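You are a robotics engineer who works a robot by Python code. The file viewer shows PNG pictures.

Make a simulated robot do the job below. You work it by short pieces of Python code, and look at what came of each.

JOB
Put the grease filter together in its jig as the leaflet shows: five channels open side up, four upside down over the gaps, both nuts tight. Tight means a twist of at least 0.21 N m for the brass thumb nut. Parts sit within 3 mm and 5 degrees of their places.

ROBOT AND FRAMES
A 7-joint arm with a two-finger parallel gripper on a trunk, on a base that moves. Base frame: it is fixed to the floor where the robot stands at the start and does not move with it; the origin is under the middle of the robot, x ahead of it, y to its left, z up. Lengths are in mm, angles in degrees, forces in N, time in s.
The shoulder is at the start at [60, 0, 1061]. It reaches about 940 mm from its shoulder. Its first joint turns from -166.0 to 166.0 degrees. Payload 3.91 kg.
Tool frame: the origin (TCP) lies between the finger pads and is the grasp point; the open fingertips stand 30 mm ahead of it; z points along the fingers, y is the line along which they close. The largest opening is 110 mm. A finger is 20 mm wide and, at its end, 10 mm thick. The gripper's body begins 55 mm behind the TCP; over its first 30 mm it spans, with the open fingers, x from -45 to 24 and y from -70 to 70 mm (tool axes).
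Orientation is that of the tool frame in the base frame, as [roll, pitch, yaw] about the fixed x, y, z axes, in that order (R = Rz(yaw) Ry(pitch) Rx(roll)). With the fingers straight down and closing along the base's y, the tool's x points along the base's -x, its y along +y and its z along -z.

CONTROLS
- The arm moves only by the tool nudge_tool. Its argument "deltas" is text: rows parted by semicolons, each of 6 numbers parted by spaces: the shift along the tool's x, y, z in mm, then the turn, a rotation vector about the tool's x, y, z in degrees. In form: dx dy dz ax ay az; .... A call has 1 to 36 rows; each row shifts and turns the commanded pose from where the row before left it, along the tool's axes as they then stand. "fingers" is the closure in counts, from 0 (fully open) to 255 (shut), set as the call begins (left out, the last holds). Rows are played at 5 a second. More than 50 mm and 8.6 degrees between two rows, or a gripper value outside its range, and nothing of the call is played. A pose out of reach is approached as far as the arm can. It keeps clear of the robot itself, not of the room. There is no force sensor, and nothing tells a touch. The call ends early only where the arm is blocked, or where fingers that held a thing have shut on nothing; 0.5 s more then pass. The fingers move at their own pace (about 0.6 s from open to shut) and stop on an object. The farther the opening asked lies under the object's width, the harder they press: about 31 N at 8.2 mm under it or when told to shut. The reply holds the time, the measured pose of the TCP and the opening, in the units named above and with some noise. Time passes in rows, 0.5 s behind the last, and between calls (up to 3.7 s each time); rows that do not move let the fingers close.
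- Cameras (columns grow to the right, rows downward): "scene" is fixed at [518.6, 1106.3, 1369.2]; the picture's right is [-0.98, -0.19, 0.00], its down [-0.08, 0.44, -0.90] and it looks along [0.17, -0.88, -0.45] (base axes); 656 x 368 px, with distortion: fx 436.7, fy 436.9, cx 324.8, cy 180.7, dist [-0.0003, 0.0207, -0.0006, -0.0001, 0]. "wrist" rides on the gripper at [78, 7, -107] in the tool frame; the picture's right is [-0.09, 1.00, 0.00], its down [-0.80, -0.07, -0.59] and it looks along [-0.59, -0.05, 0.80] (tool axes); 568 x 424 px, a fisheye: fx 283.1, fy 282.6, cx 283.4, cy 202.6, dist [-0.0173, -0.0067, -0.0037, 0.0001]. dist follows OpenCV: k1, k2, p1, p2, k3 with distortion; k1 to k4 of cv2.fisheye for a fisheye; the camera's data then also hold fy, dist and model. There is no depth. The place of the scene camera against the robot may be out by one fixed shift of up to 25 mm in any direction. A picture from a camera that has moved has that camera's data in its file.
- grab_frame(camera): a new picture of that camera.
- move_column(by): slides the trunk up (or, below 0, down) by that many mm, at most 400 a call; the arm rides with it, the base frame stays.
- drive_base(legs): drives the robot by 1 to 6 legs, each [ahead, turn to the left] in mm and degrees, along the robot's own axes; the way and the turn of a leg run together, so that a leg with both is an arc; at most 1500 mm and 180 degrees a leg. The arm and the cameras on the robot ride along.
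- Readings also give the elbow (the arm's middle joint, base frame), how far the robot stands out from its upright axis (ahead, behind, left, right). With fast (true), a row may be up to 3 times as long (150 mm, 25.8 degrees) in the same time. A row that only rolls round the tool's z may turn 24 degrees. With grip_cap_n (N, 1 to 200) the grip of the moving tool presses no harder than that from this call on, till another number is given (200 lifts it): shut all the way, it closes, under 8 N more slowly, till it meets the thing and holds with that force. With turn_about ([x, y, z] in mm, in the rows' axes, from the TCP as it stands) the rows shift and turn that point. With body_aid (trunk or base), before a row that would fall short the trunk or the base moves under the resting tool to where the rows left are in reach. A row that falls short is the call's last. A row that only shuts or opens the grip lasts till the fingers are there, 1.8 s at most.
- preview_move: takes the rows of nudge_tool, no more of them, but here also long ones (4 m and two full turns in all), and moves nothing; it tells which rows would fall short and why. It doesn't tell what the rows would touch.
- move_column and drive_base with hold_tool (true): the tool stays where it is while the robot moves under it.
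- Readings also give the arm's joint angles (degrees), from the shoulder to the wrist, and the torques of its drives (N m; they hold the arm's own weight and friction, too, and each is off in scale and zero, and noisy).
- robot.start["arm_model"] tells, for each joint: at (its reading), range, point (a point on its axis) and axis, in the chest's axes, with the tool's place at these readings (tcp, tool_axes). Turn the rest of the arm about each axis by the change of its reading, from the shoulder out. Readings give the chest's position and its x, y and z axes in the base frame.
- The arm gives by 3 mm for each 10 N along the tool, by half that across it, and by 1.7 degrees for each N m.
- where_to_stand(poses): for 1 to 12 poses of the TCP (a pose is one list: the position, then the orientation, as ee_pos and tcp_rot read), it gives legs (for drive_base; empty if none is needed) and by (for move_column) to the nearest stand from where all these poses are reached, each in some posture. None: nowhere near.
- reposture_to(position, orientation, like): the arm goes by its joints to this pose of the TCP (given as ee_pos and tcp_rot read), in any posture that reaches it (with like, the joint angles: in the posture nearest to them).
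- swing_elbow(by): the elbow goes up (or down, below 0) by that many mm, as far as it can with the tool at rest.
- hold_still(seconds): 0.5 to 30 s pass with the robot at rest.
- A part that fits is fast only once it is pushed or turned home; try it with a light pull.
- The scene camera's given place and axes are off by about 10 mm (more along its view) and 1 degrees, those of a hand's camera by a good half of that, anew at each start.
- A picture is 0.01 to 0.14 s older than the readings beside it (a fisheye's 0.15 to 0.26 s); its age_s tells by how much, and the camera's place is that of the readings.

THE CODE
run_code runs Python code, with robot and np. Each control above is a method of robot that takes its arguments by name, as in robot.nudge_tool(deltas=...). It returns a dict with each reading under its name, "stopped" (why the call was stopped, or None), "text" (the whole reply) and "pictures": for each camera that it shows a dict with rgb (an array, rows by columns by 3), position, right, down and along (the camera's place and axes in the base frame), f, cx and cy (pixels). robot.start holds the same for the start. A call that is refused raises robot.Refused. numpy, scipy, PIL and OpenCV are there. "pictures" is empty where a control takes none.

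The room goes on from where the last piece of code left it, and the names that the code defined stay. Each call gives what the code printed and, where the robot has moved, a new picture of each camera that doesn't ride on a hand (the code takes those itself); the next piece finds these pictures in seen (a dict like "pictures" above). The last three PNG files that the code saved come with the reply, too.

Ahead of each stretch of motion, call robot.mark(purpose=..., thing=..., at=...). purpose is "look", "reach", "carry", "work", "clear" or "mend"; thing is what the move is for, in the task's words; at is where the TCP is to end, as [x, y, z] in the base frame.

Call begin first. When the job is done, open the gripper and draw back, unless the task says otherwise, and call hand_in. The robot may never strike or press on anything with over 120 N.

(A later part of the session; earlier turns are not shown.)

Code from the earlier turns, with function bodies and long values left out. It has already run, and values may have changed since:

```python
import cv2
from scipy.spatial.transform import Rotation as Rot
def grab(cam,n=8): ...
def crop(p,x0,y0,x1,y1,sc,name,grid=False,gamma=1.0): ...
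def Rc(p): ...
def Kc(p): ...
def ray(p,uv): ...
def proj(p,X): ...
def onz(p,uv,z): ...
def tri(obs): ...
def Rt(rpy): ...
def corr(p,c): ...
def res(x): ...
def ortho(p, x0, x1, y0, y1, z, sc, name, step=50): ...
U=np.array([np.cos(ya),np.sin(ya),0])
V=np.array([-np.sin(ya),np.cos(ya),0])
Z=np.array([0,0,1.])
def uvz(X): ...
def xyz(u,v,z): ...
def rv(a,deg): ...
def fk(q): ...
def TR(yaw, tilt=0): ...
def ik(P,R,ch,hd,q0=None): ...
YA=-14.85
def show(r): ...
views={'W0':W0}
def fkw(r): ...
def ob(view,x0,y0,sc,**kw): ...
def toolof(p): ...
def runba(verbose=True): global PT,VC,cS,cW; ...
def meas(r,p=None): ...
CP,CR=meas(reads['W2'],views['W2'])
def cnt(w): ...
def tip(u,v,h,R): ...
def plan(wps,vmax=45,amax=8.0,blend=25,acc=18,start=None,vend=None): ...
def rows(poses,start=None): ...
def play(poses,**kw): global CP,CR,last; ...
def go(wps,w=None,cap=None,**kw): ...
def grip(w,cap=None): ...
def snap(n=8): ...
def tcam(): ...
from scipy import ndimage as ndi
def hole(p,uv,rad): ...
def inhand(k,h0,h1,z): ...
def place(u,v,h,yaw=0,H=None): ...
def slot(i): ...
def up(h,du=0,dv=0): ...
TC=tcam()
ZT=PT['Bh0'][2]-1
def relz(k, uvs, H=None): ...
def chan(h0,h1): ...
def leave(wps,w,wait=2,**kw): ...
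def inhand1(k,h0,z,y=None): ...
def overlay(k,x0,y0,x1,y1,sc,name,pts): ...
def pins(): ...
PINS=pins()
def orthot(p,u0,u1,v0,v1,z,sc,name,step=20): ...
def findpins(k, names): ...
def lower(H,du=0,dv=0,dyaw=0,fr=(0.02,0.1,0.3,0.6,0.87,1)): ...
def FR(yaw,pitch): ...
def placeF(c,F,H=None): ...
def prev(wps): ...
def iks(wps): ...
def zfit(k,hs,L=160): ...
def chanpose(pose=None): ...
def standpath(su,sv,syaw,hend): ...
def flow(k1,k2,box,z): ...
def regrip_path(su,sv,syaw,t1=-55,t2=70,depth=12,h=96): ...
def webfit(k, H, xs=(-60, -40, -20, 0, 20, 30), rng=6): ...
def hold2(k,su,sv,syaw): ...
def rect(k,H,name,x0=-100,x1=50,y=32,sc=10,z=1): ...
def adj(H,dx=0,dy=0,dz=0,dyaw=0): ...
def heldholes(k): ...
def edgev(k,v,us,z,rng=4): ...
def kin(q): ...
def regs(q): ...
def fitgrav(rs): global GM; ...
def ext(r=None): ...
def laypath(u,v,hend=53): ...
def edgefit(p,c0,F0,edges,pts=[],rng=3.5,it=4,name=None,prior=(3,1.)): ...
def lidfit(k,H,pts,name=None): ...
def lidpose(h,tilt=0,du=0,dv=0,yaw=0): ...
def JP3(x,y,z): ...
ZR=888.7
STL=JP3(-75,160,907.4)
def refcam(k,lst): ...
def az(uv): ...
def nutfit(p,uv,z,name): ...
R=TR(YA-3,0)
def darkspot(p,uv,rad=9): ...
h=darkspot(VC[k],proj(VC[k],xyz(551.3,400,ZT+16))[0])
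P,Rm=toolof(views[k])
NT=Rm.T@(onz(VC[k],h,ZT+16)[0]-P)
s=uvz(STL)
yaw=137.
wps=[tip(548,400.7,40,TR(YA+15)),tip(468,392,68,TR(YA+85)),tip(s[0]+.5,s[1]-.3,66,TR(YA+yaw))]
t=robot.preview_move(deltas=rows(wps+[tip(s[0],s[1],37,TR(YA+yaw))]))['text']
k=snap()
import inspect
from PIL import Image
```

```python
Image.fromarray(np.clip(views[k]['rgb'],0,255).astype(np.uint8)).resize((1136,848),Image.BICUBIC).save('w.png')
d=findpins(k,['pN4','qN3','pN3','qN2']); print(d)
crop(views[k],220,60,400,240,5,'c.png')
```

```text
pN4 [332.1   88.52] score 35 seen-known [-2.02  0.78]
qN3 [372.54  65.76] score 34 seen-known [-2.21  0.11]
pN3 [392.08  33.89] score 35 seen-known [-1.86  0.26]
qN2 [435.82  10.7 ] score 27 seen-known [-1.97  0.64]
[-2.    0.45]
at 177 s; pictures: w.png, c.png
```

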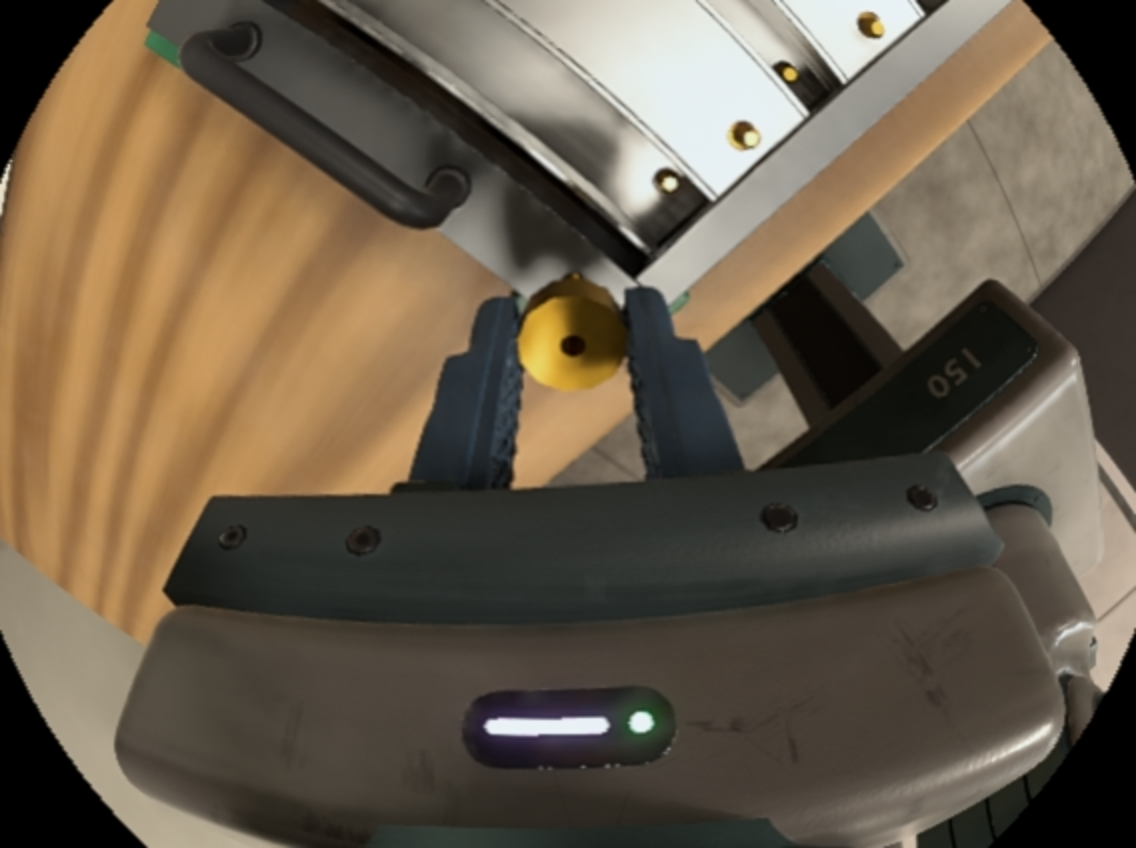

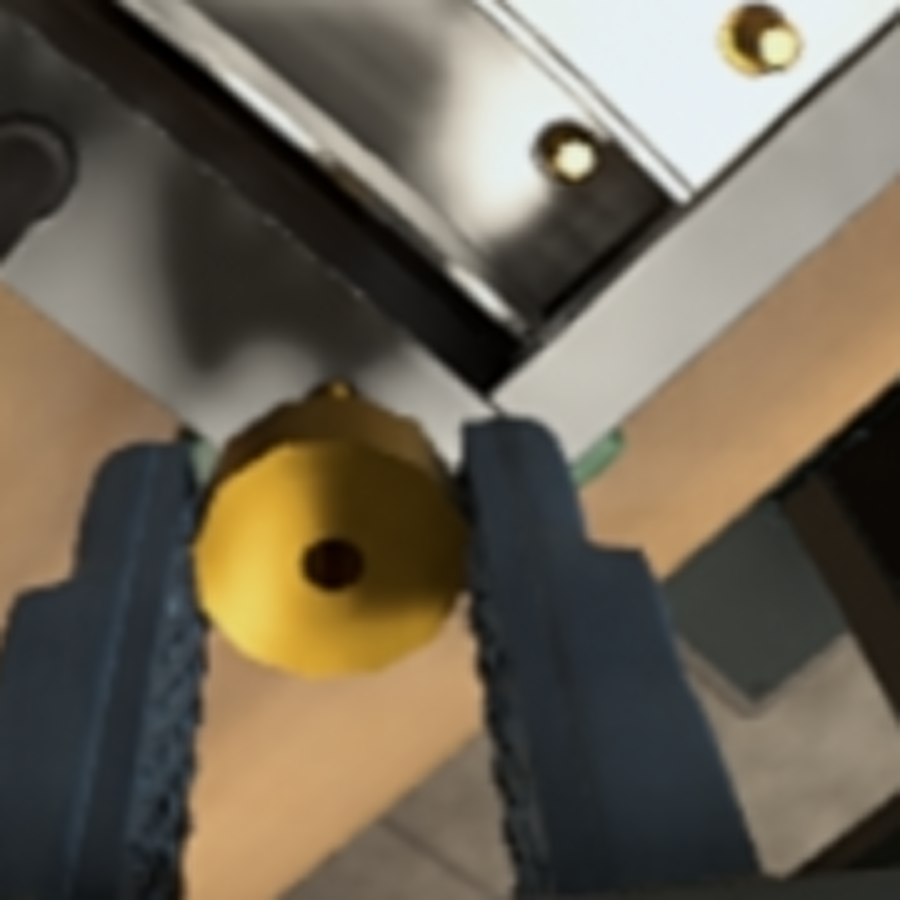

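```python
P,R=toolof(views[k]); print(uvz(P+30*R[:,2])-[0,0,ZT], uvz(Rot.from_matrix(R@CR.T).as_rotvec(degrees=True)))
for z in (17.9,28,34,46.8,62.5): print(z,proj(TC,np.array([[0,0,z]])))
Xs=STL+d[0]*U+d[1]*V
print('stud tip in tool',R.T@(Xs-P),'base px',proj(VC[k],Xs-[0,0,15.7]))
t=np.linspace(0,2*np.pi,16,endpoint=False); e=np.c_[np.cos(t),np.sin(t),0*t]
overlay(k,260,115,330,195,12,'c.png',Xs-[0,0,15.7]+3*e)
crop(views[k],270,125,305,150,24,'c2.png',5,.7)
print(uvz(R[:,0]),uvz(R[:,1]))
print({n:uvz(PINS[n]) for n in PINS})
```

```text
[449.82 331.14  65.99] [ 0.02 -0.02 -0.38]
17.9 [[286.12 172.81]]
28 [[285.9  163.31]]
34 [[285.77 158.17]]
46.8 [[285.53 148.3 ]]
62.5 [[285.27 137.91]]
stud tip in tool [-1.88 -0.61 46.76] base px [[284.56 140.64]]
[ 0.73 -0.69  0.  ] [-0.69 -0.73 -0.  ]
{'pN0': array([445.4 ,  56.44, 871.7 ]), 'qN0': array([445.45,  85.44, 894.8 ]), 'pN1': array([445.5 , 114.44, 871.7 ]), 'qN1': array([445.55, 143.44, 894.8 ]), 'pN2': array([445.6 , 172.44, 871.7 ]), 'qN2': array([445.65, 201.44, 894.8 ]), 'pN3': array([445.7 , 230.44, 871.7 ]), 'qN3': array([445.75, 259.44, 894.8 ]), 'pN4': array([445.8 , 288.44, 871.7 ]), 'pF0': array([605.4 ,  56.16, 871.7 ]), 'qF0': array([605.45,  85.16, 894.8 ]), 'pF1': array([605.5 , 114.16, 871.7 ]), 'qF1': array([605.55, 143.16, 894.8 ]), 'pF2': array([605.6 , 172.16, 871.7 ]), 'qF2': array([605.65, 201.16, 894.8 ]), 'pF3': array([605.7 , 230.16, 871.7 ]), 'qF3': array([605.75, 259.16, 894.8 ]), 'pF4': array([605.8 , 288.16, 871.7 ])}
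at 177 s; pictures: c.png, c2.png
```

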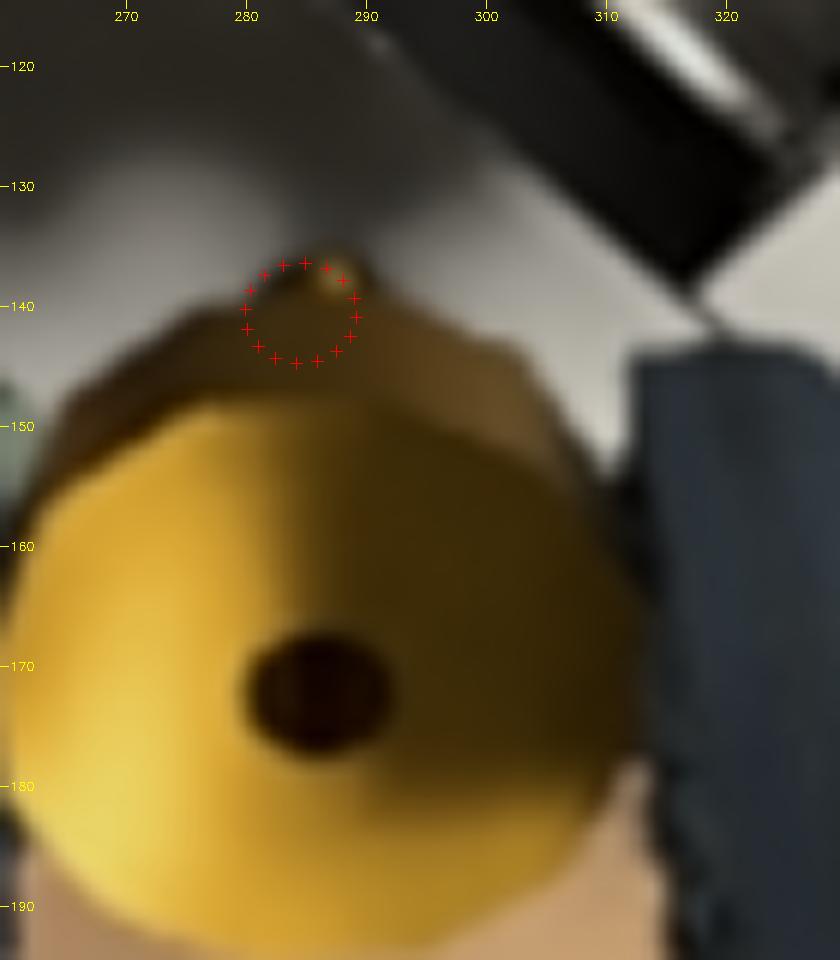

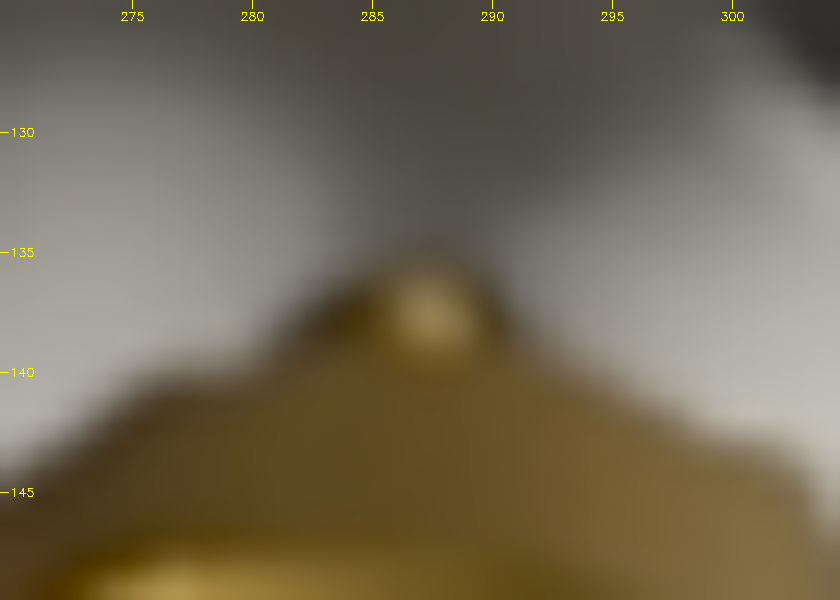

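```python
RN=TR(YA+137)
tgt=tip(450.3,333.3,56,RN)
robot.mark(purpose='carry',thing='first brass thumb nut onto its stud',at=list(map(float,tip(450.3,333.3,51,RN)[0])))
go([tgt],acc=5)
k=snap(); d=findpins(k,['pN4','qN3','pN3','qN2']); P,R=toolof(views[k]); Xs=STL+d[0]*U+d[1]*V
print(uvz(P+30*R[:,2])-[0,0,ZT],'stud tip in tool',R.T@(Xs-P)); ext()
crop(views[k],220,60,400,240,5,'c.png');
```

```text
t 177.7 tip [448.32 333.35  56.69] err [-2.    0.01  0.69] [ 0.08 -0.03 -0.37] w 27.0 q [ -17    8  -13  142    4   30 -135] tq [0.15, -10.05, 0.71, -6.49, 0.24, -0.04, 0.04] ch 1060.7
W66
pN4 [335.3   88.25] score 35 seen-known [-1.68  0.49]
qN3 [378.47  64.36] score 35 seen-known [-1.99  0.2 ]
pN3 [398.2   31.32] score 35 seen-known [-1.65  0.11]
qN2 [444.29   7.46] score 26 seen-known [-1.88  0.6 ]
[448.36 333.21  56.44] stud tip in tool [ 0.84 -0.18 37.21]
resid [-0.14  2.21 -0.04  0.1   0.08 -0.   -0.02] force on tip (chest axes) [-0.44 -0.44  4.97]
at 178 s; pictures: scene, c.png
```

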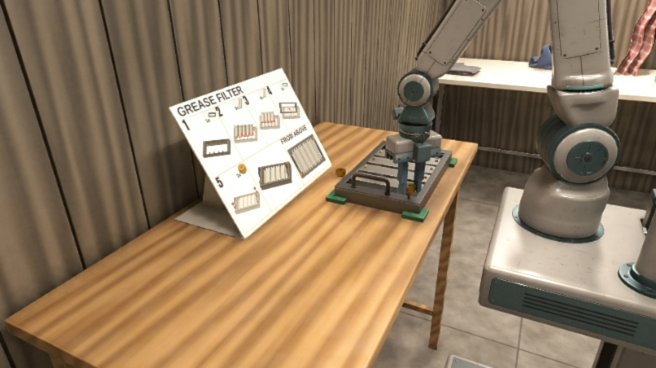

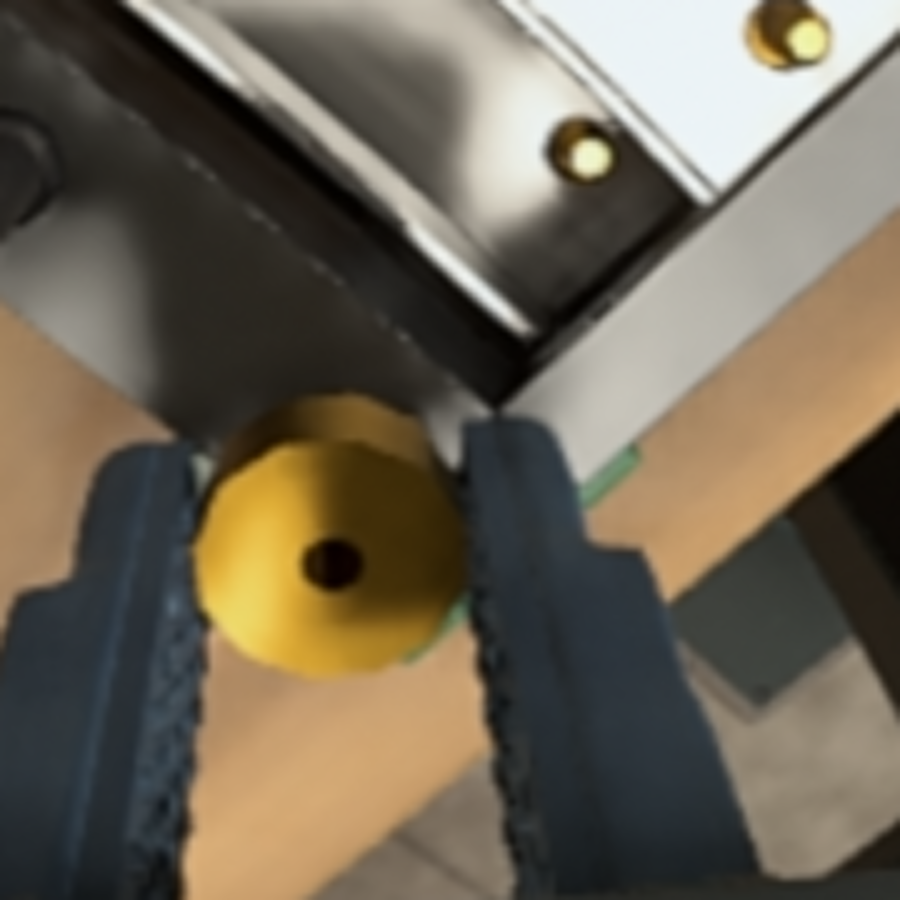

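```python
go([tip(450.85,332.75,54,RN),tip(450.85,332.75,49.5,RN)],acc=2.5,blend=0)
k=snap(); d=findpins(k,['pN4','qN3','pN3']); P,R=toolof(views[k]); Xs=STL+d[0]*U+d[1]*V
print(uvz(P+30*R[:,2])-[0,0,ZT],'stud tip in tool',R.T@(Xs-P)); ext(); print(darkspot(views[k],(286,173)))
crop(views[k],220,60,400,240,5,'c.png');
s=grab('scene',8); crop(s,370,150,450,220,10,'s.png',10,.7);
```

```text
t 178.7 tip [448.61 331.8   49.33] err [-2.14 -0.99 -0.17] [ 0.06  0.19 -0.39] w 27.0 q [ -17    9  -13  142    4   29 -136] tq [0.68, -10.77, 0.38, -7.75, 0.07, -0.64, 0.03] ch 1060.7
W67
pN4 [335.97  91.9 ] score 35 seen-known [-1.72 -0.32]
qN3 [381.17  67.69] score 34 seen-known [-1.98 -0.75]
pN3 [401.15  32.88] score 35 seen-known [-1.76 -0.93]
[448.52 332.17  49.43] stud tip in tool [ 0.77 -0.05 30.21]
resid [ 0.39  1.73 -0.33 -1.31 -0.09 -0.61 -0.05] force on tip (chest axes) [-3.    0.84  4.54]
[289.22 172.1 ]
at 179 s; pictures: scene, c.png, s.png
```

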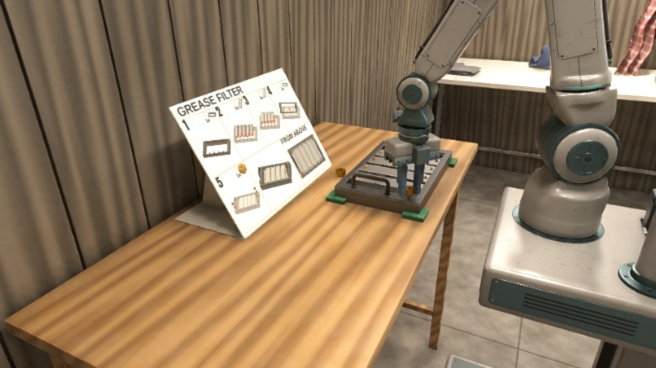

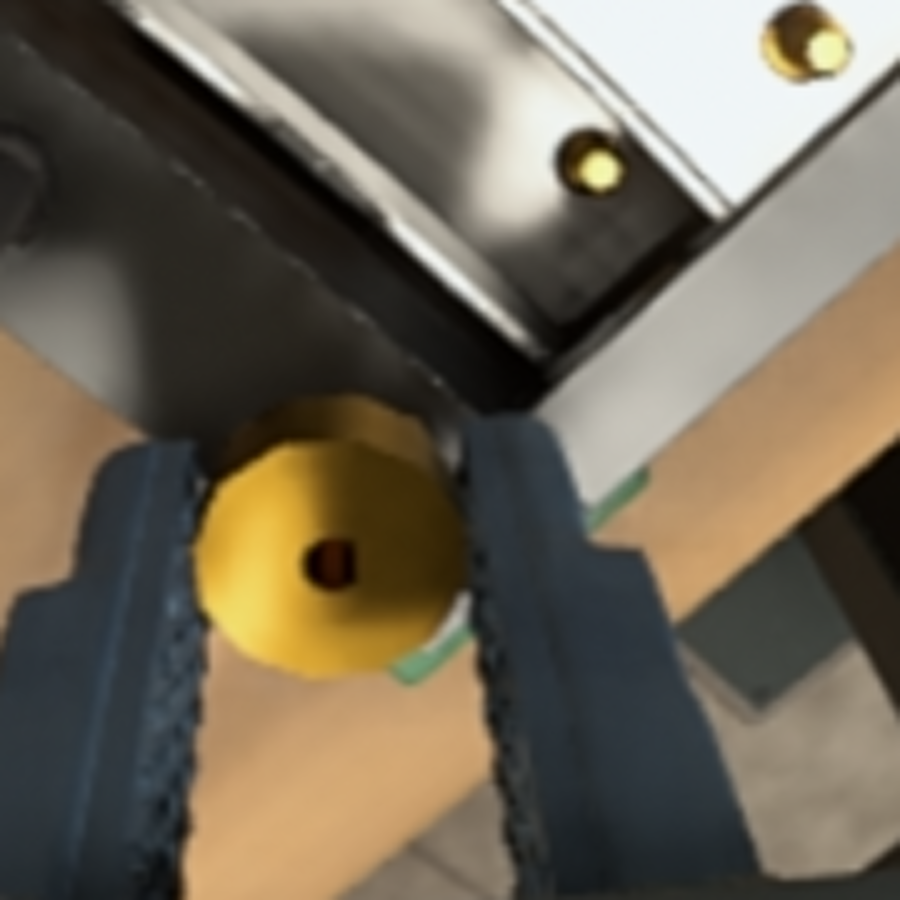

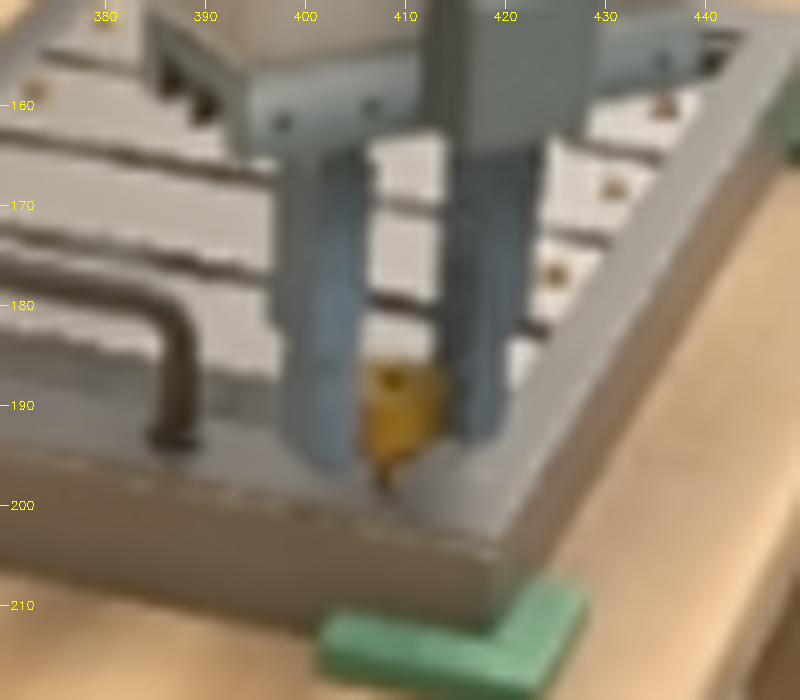

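```python
go([tip(450.5,332.8,45.5,RN)],acc=2.5,blend=0)
k=snap(); P,R=toolof(views[k]); print(uvz(P+30*R[:,2])-[0,0,ZT]); ext()
crop(views[k],220,60,400,240,5,'c.png');
s=grab('scene',8); crop(s,370,150,450,220,10,'s.png',10,.7);
```

```text
t 179.7 tip [448.58 332.34  45.23] err [-1.91 -0.46 -0.27] [-0.01  0.01 -0.37] w 27.0 q [ -21   10  -17  142    6   28 -138] tq [0.56, -11.15, 0.61, -6.54, 0.24, -0.32, 0.02] ch 1061.1
W68
[448.74 332.38  45.35]
resid [ 0.27  1.32  0.03 -0.2   0.08 -0.28 -0.05] force on tip (chest axes) [-1.4  -0.19  4.2 ]
at 180 s; pictures: scene, c.png, s.png
```

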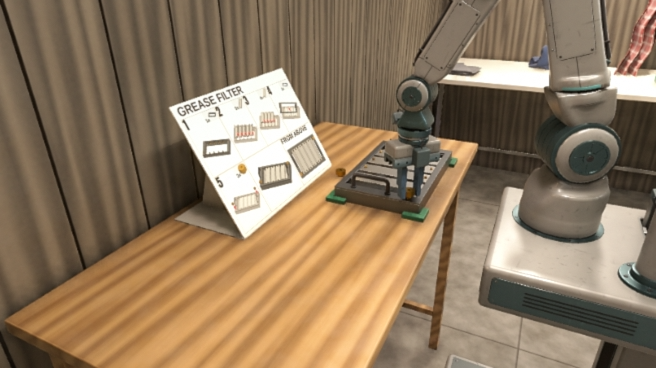

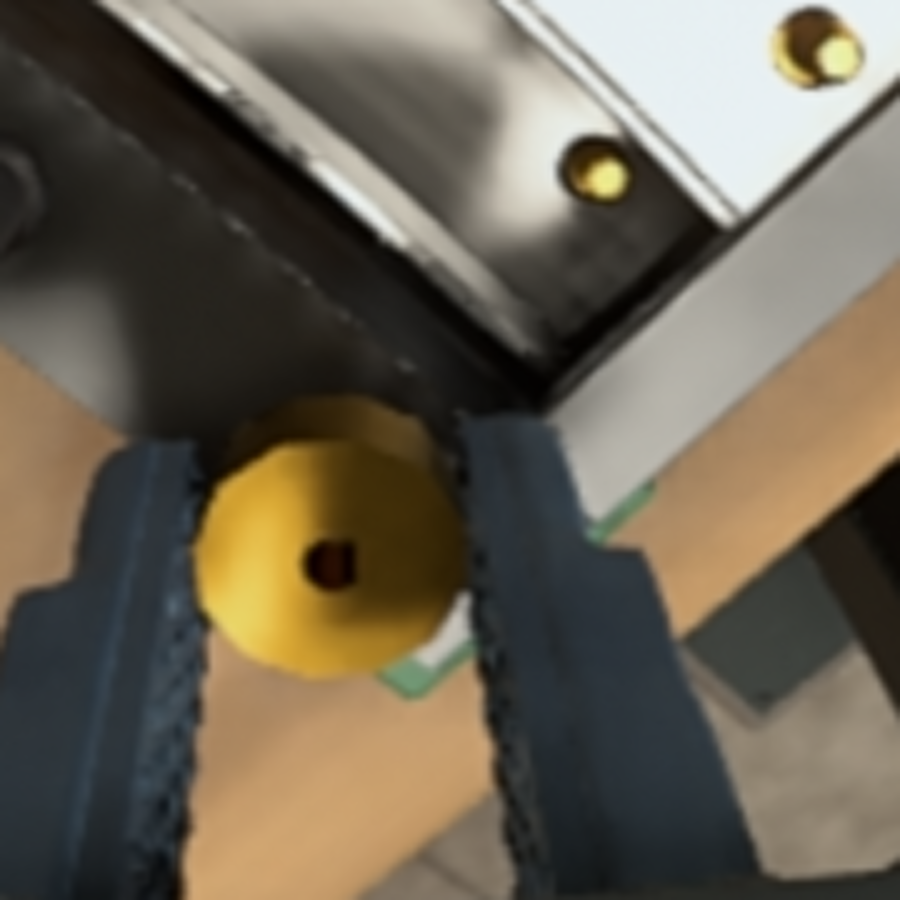

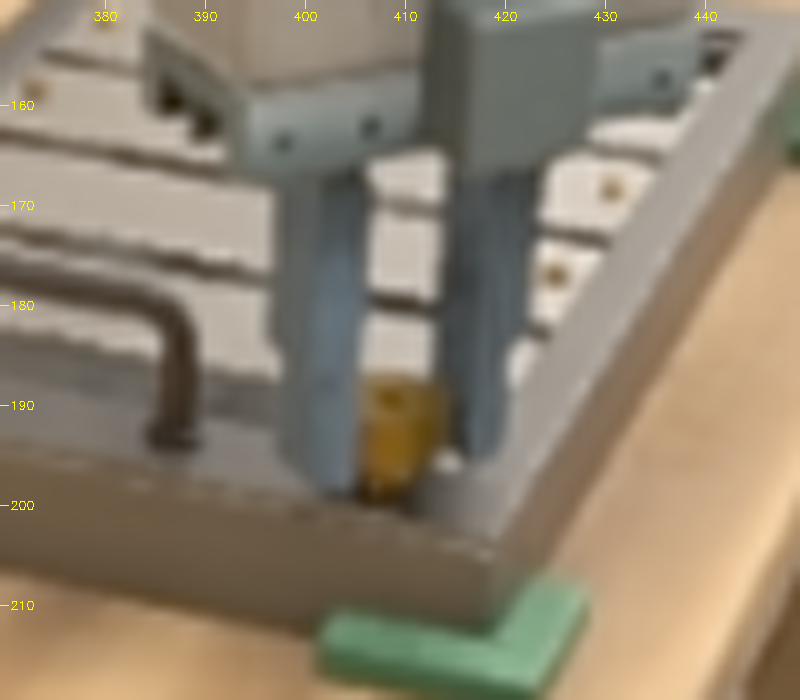

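```python
go([tip(450.3,332.8,40.5,RN)],acc=2.5,blend=0)
k=snap(); P,R=toolof(views[k]); print(uvz(P+30*R[:,2])-[0,0,ZT]); ext()
crop(views[k],220,60,400,240,5,'c.png');
s=grab('scene',8); crop(s,370,150,450,220,10,'s.png',10,.7);
```

```text
t 180.3 tip [449.38 332.76  45.25] err [-0.93 -0.05  4.75] [ 0.03 -0.02 -0.36] w 27.0 q [ -20   10  -17  142    6   28 -138] tq [0.76, -6.95, 0.66, -5.13, 0.11, -1.17, 0.1] ch 1062.2
W69
[448.99 332.68  45.21]
resid [ 0.47  5.58  0.09  1.18 -0.05 -1.13  0.03] force on tip (chest axes) [-4.98  0.58 20.68]
at 180 s; pictures: scene, c.png, s.png
```

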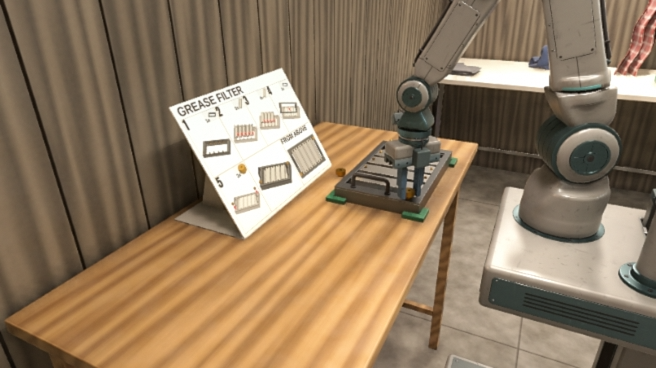

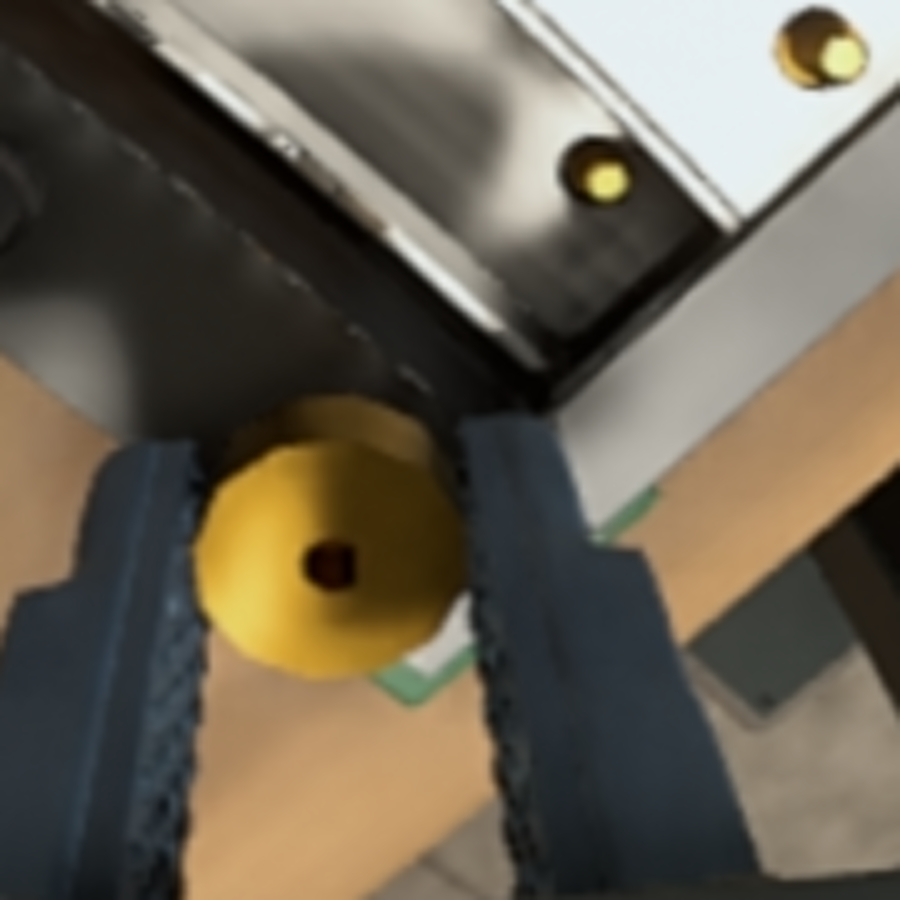

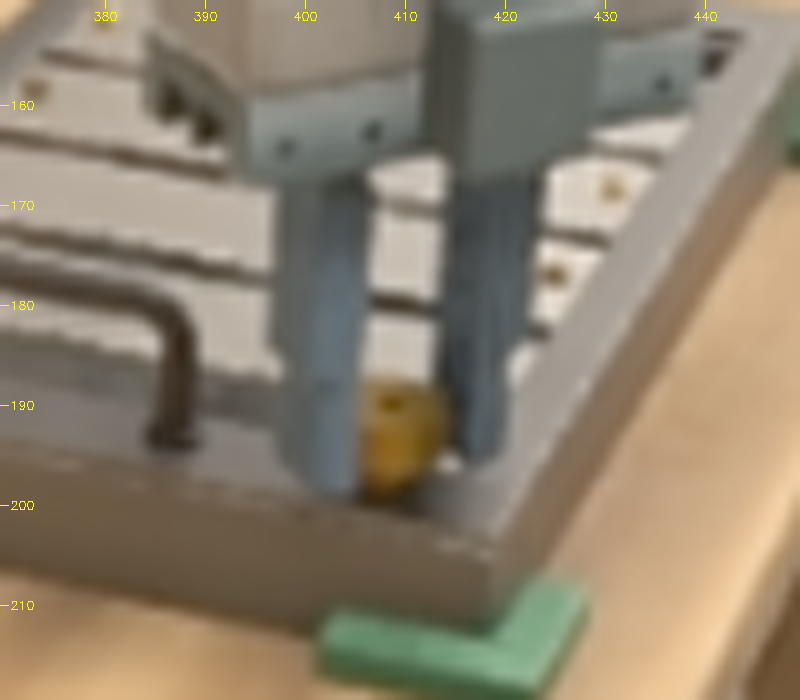

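```python
def roll(deg,dP=None,step=24,first=8):
    # first row: small turn with the shift, then pure rolls
    s=np.sign(deg); P=CP+(dP if dP is not None else 0); a=abs(deg); ang=[min(first,a)]
    n=int(np.ceil((a-ang[0])/step-1e-9))
    ang+=list(ang[0]+(a-ang[0])*np.arange(1,n+1)/max(n,1))
    return [(P,CR@Rot.from_rotvec([0,0,s*x],degrees=True).as_matrix()) for x in ang]
ps=roll(296,dP=1.8*Z)
print(robot.preview_move(deltas=rows(ps))['text'])
robot.mark(purpose='work',thing='screw down the first brass thumb nut',at=list(map(float,ps[-1][0])))
play(ps)
k=snap(); P,R=toolof(views[k]); print(uvz(P+30*R[:,2])-[0,0,ZT]); ext()
crop(views[k],200,60,380,240,5,'c.png');
s=grab('scene',8); crop(s,370,150,450,220,10,'s.png',10,.7); print(last['text'])
```

```text
every row is in reach
t 183.4 tip [448.81 331.79  44.06] err [-1.53 -0.95  1.76] [-0.12 -0.08 -0.42] w 27.0 q [-73  37 -81 142  55  46 110] tq [-0.4, -9.92, -2.33, -5.15, 0.61, 0.2, 0.03] ch 1061.9
W70
[448.56 332.    43.83]
resid [-0.69  3.58  1.74  0.52  0.44  0.22 -0.06] force on tip (chest axes) [-1.73 -1.91 11.69]
clock: 183.4
ee_pos: [517.6, 206.7, 932.0]
tcp_rot: [179.8, 0.0, 5.7]
width: 27.0
joint angles: [-73.1, 36.8, -81.2, 142.3, 54.8, 46.3, 109.5]
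joint torques: [-0.4, -9.92, -2.33, -5.15, 0.61, 0.2, 0.03]
elbow: [377.8, 436.6, 1361.1]
joints allow a turn about the tool's z of: [80.0, -340.0]
trunk travel left (down, up): [-506.0, 104.0]
robot x, y, heading: [164.7, 274.8, -14.6]
stands out: [459.0, 259.0, 288.0, 258.0]
chest position: [166.2, 271.3, 1061.9]
chest axes: [[0.9684, -0.2493, 0.0005], [0.2493, 0.9684, 0.0004], [-0.0006, -0.0002, 1.0]]
at 183 s; pictures: scene, c.png, s.png
```

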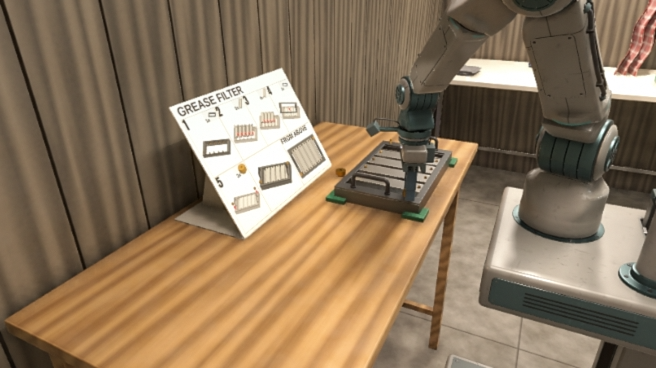

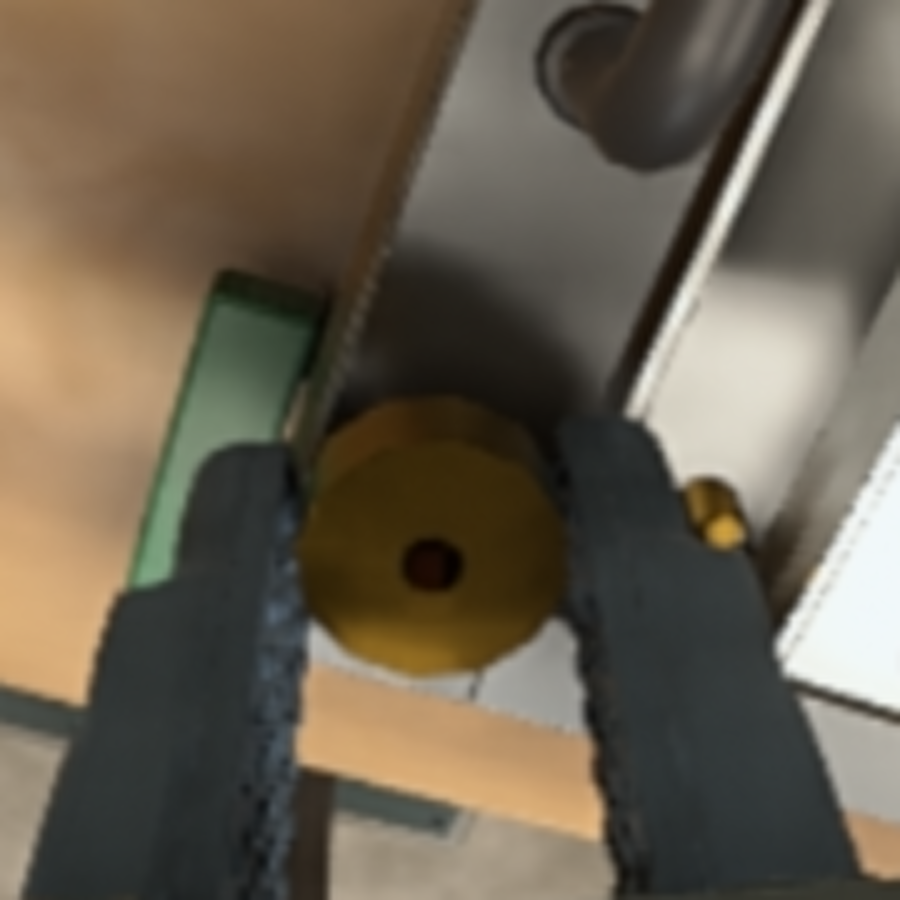

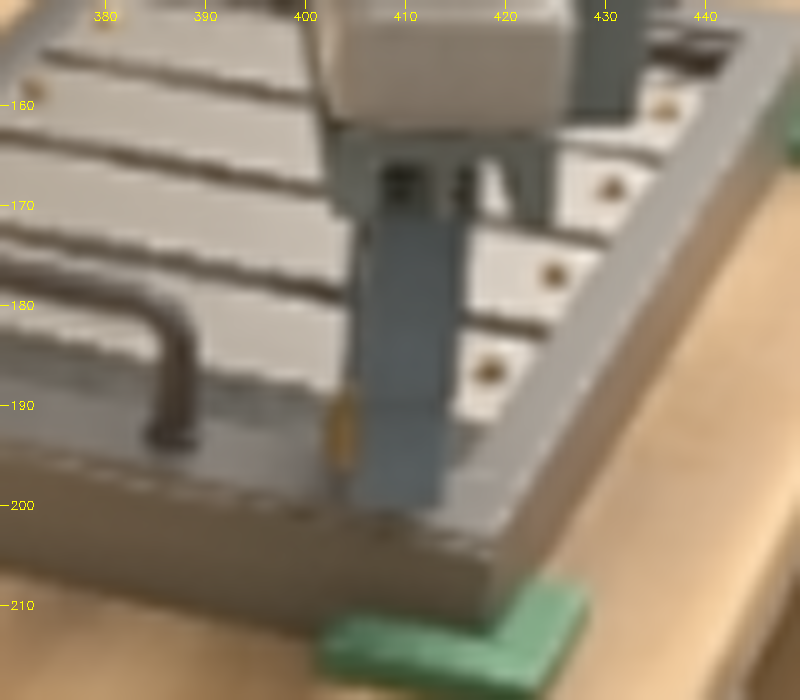

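```python
def hnow(n=6):
    hs=[]
    for i in range(n):
        p=grab('wrist',1); P,R=toolof(p); hs.append(uvz(P+30*R[:,2])-[0,0,ZT])
    P,R=meas(last); hs+=[uvz(P+30*R[:,2])-[0,0,ZT]]*2
    return np.mean(hs,0)
def back(deg,h,uv):
    dP=tip(uv[0],uv[1],h,CR)[0]-CP
    play([(CP,CR)]+roll(-deg,dP=dP),fingers=cnt(35)); a=hnow(); print('free',a); return a
def fwd(deg,dz=-1.2,cap=15):
    play([(CP,CR)]+roll(deg,dP=dz*Z),fingers=255,grip_cap_n=cap); a=hnow(); print('held',a); ext(); return a
print(hnow())
a=back(300,43.9,(450.3,332.8))
k=snap(); print(darkspot(views[k],(286,173),7)); crop(views[k],220,110,350,220,7,'c0.png',10)
```

```text
[448.16 332.34  43.46]
t 186.8 tip [450.19 331.95  44.04] err [-0.06 -0.76  0.14] [-0.16  0.1  -0.05] w 35.1 q [ -19   10  -15  142    5   28 -141] tq [-0.15, -11.53, 0.49, -5.69, 0.17, 0.0, 0.06] ch 1060.5
free [449.42 332.77  44.47]
W71
[287.12 173.59]
at 187 s; pictures: scene, c0.png
```

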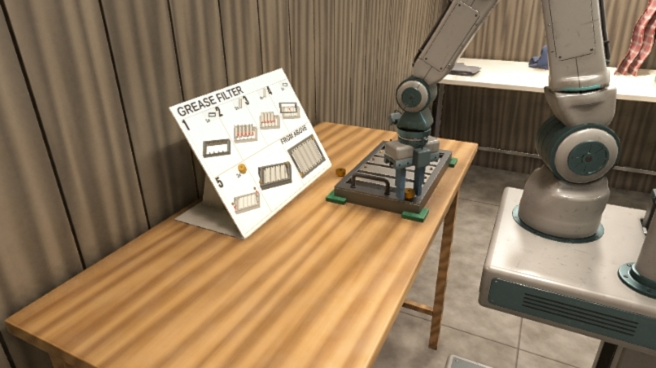

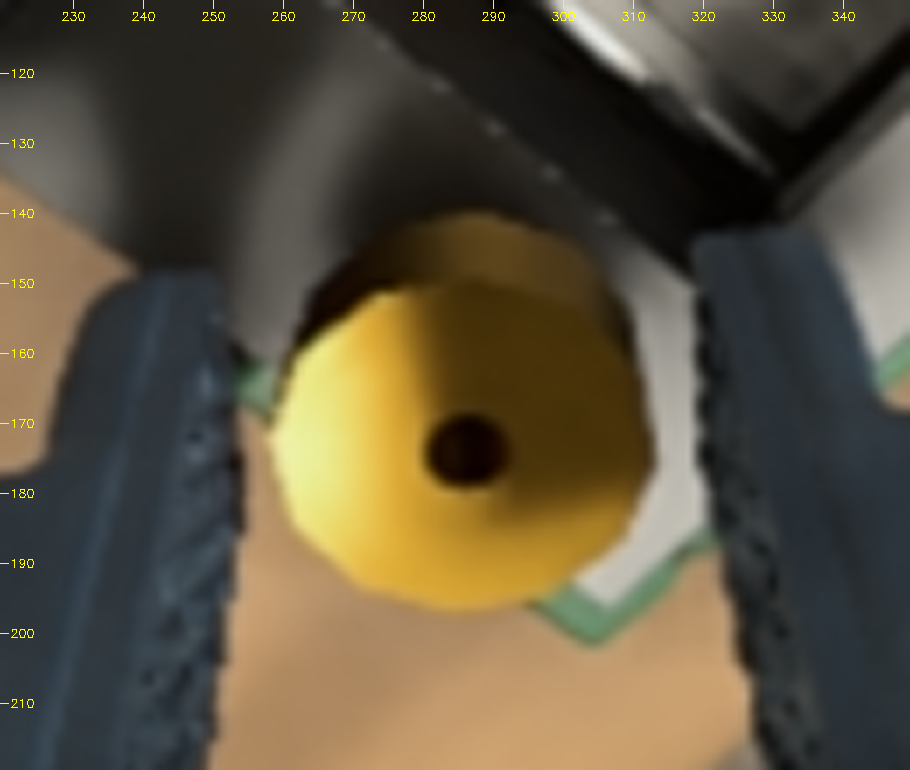

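```python
a=fwd(330,-1.4)
k=snap(); crop(views[k],220,110,350,220,7,'c0.png',10); print(last['text'])
```

```text
t 190.9 tip [449.94 331.98  42.77] err [-0.45 -0.89  0.27] [ 0.12 -0.18 -0.25] w 25.2 q [-74  43 -85 142  60  52 134] tq [0.0, -10.49, -3.79, -3.67, -0.26, 0.07, 0.07] ch 1060.2
held [449.34 332.62  42.88]
resid [-0.29  3.26  1.02  1.77 -0.43  0.11  0.03] force on tip (chest axes) [1.88 1.07 7.49]
W72
clock: 190.9
ee_pos: [519.7, 206.4, 930.7]
tcp_rot: [-179.9, -0.1, -24.1]
width: 25.2
joint angles: [-74.3, 43.0, -85.1, 142.3, 59.8, 52.1, 134.3]
joint torques: [0.0, -10.49, -3.79, -3.67, -0.26, 0.07, 0.07]
elbow: [390.1, 463.6, 1335.5]
joints allow a turn about the tool's z of: [50.0, -360.0]
trunk travel left (down, up): [-506.0, 104.0]
robot x, y, heading: [164.8, 274.8, -14.6]
stands out: [460.0, 259.0, 321.0, 258.0]
chest position: [166.1, 271.0, 1060.2]
chest axes: [[0.9684, -0.2493, -0.0001], [0.2493, 0.9684, -0.0002], [0.0001, 0.0001, 1.0]]
at 191 s; pictures: scene, c0.png
```

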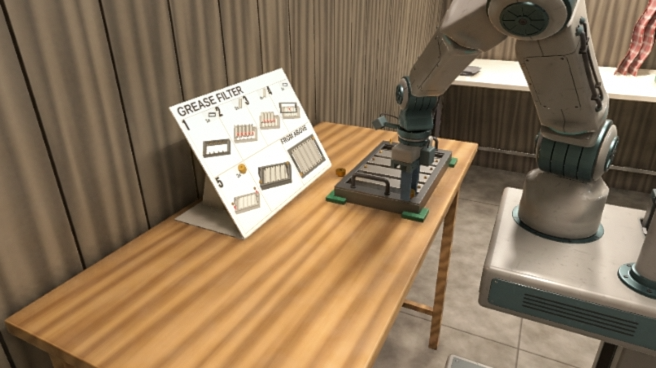

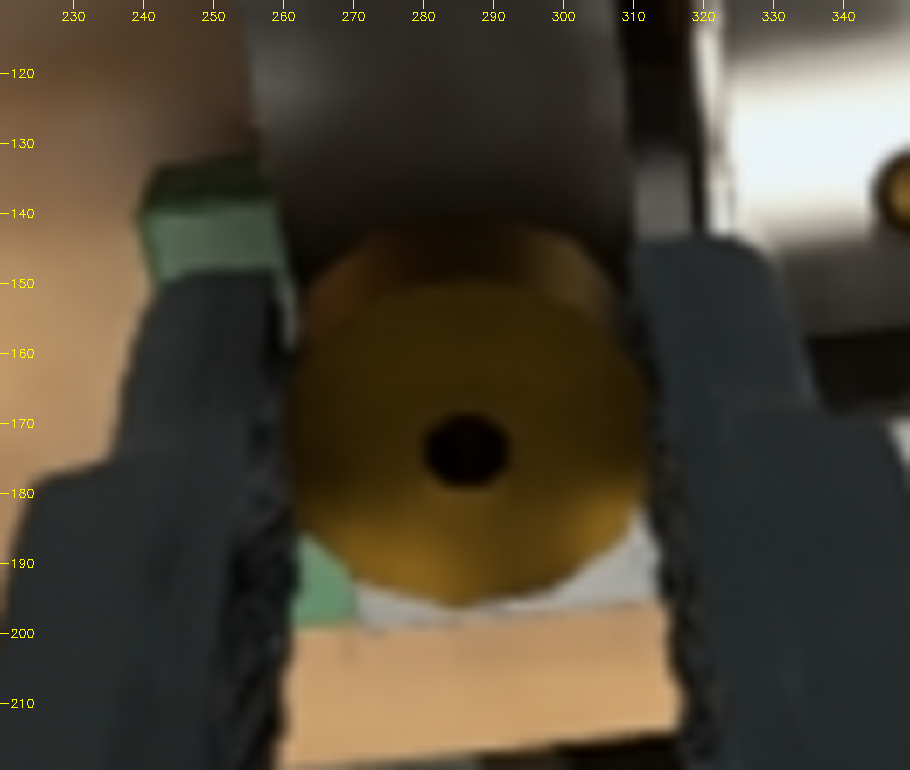

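```python
a=back(330,42.5,(450.1,332.9))
k=snap(); crop(views[k],220,110,350,220,7,'c0.png',10)
s=grab('scene',8); crop(s,385,175,435,215,16,'s.png',10,.7)
a=fwd(330,-1.4)
k=snap(); crop(views[k],220,110,350,220,7,'c1.png',10,.7);
```

```text
t 194.8 tip [449.21 331.75  42.36] err [-0.8  -1.05 -0.14] [-0.17  0.16  0.08] w 35.7 q [ -18   10  -14  142    5   28 -141] tq [0.21, -11.35, 0.61, -5.77, 0.1, 0.11, 0.08] ch 1060.8
free [448.98 332.39  42.37]
W73
t 198.9 tip [449.86 331.03  40.97] err [-0.33 -1.93 -0.13] [ 0.11 -0.17 -0.6 ] w 25.4 q [-74  44 -85 142  60  52 134] tq [-0.6, -12.21, -3.31, -5.34, 0.57, 0.93, 0.11] ch 1060.3
held [449.04 331.66  41.04]
resid [-0.89  1.63  1.56  0.02  0.4   0.97  0.06] force on tip (chest axes) [ 0.27 -4.14  3.99]
W74
at 199 s; pictures: scene, c0.png, s.png, c1.png
```

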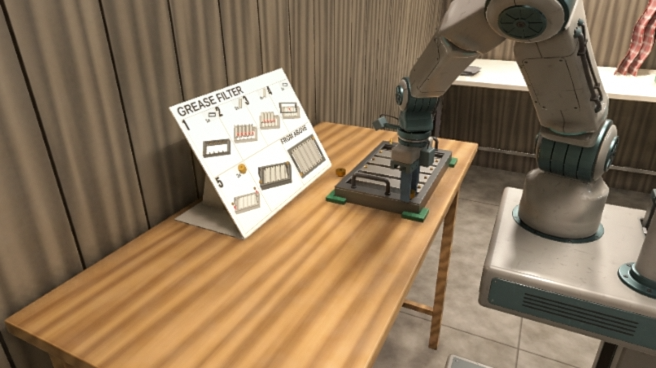

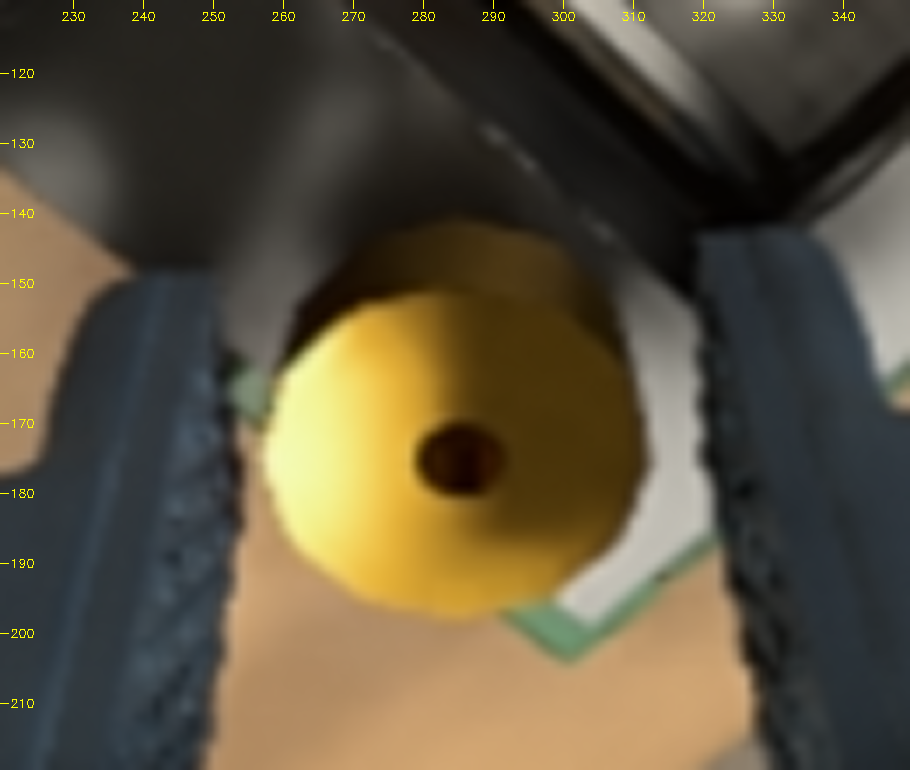

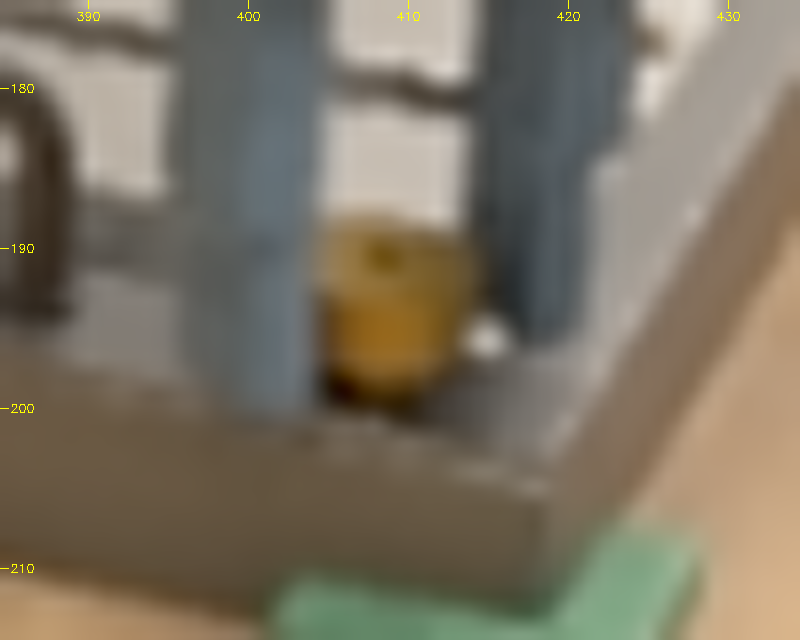

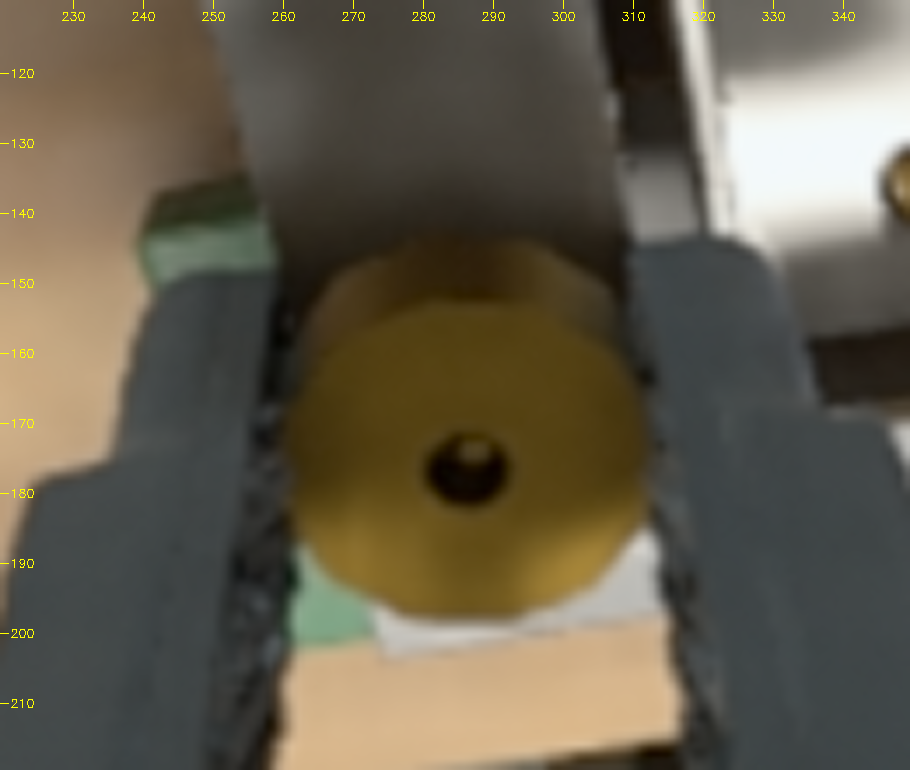

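```python
a=back(330,41.2,(449.5,333.6))
k=snap(); crop(views[k],220,110,350,220,7,'c0.png',10)
s=grab('scene',8); crop(s,385,175,435,215,16,'s.png',10,.7)
a=fwd(330,-1.3)
k=snap(); crop(views[k],220,110,350,220,7,'c1.png',10,.7);
```

```text
t 202.8 tip [448.47 331.87  41.13] err [-0.89 -1.7  -0.08] [-0.06  0.27  0.05] w 35.5 q [ -18   11  -14  142    6   28 -141] tq [0.62, -10.54, 0.78, -5.85, 0.17, 0.1, 0.05] ch 1060.9
free [448.75 333.21  41.99]
W75
t 206.9 tip [449.46 332.26  40.23] err [-0.08 -1.4   0.33] [ 0.11 -0.08 -0.68] w 25.7 q [-74  45 -85 142  61  53 134] tq [-1.05, -12.03, -3.47, -4.55, 0.13, 0.94, 0.05] ch 1060.6
held [448.38 332.31  40.63]
resid [-1.34  1.92  1.51  0.74 -0.04  0.98 -0.  ] force on tip (chest axes) [ 2.13 -3.22  3.45]
W76
at 207 s; pictures: scene, c0.png, s.png, c1.png
```

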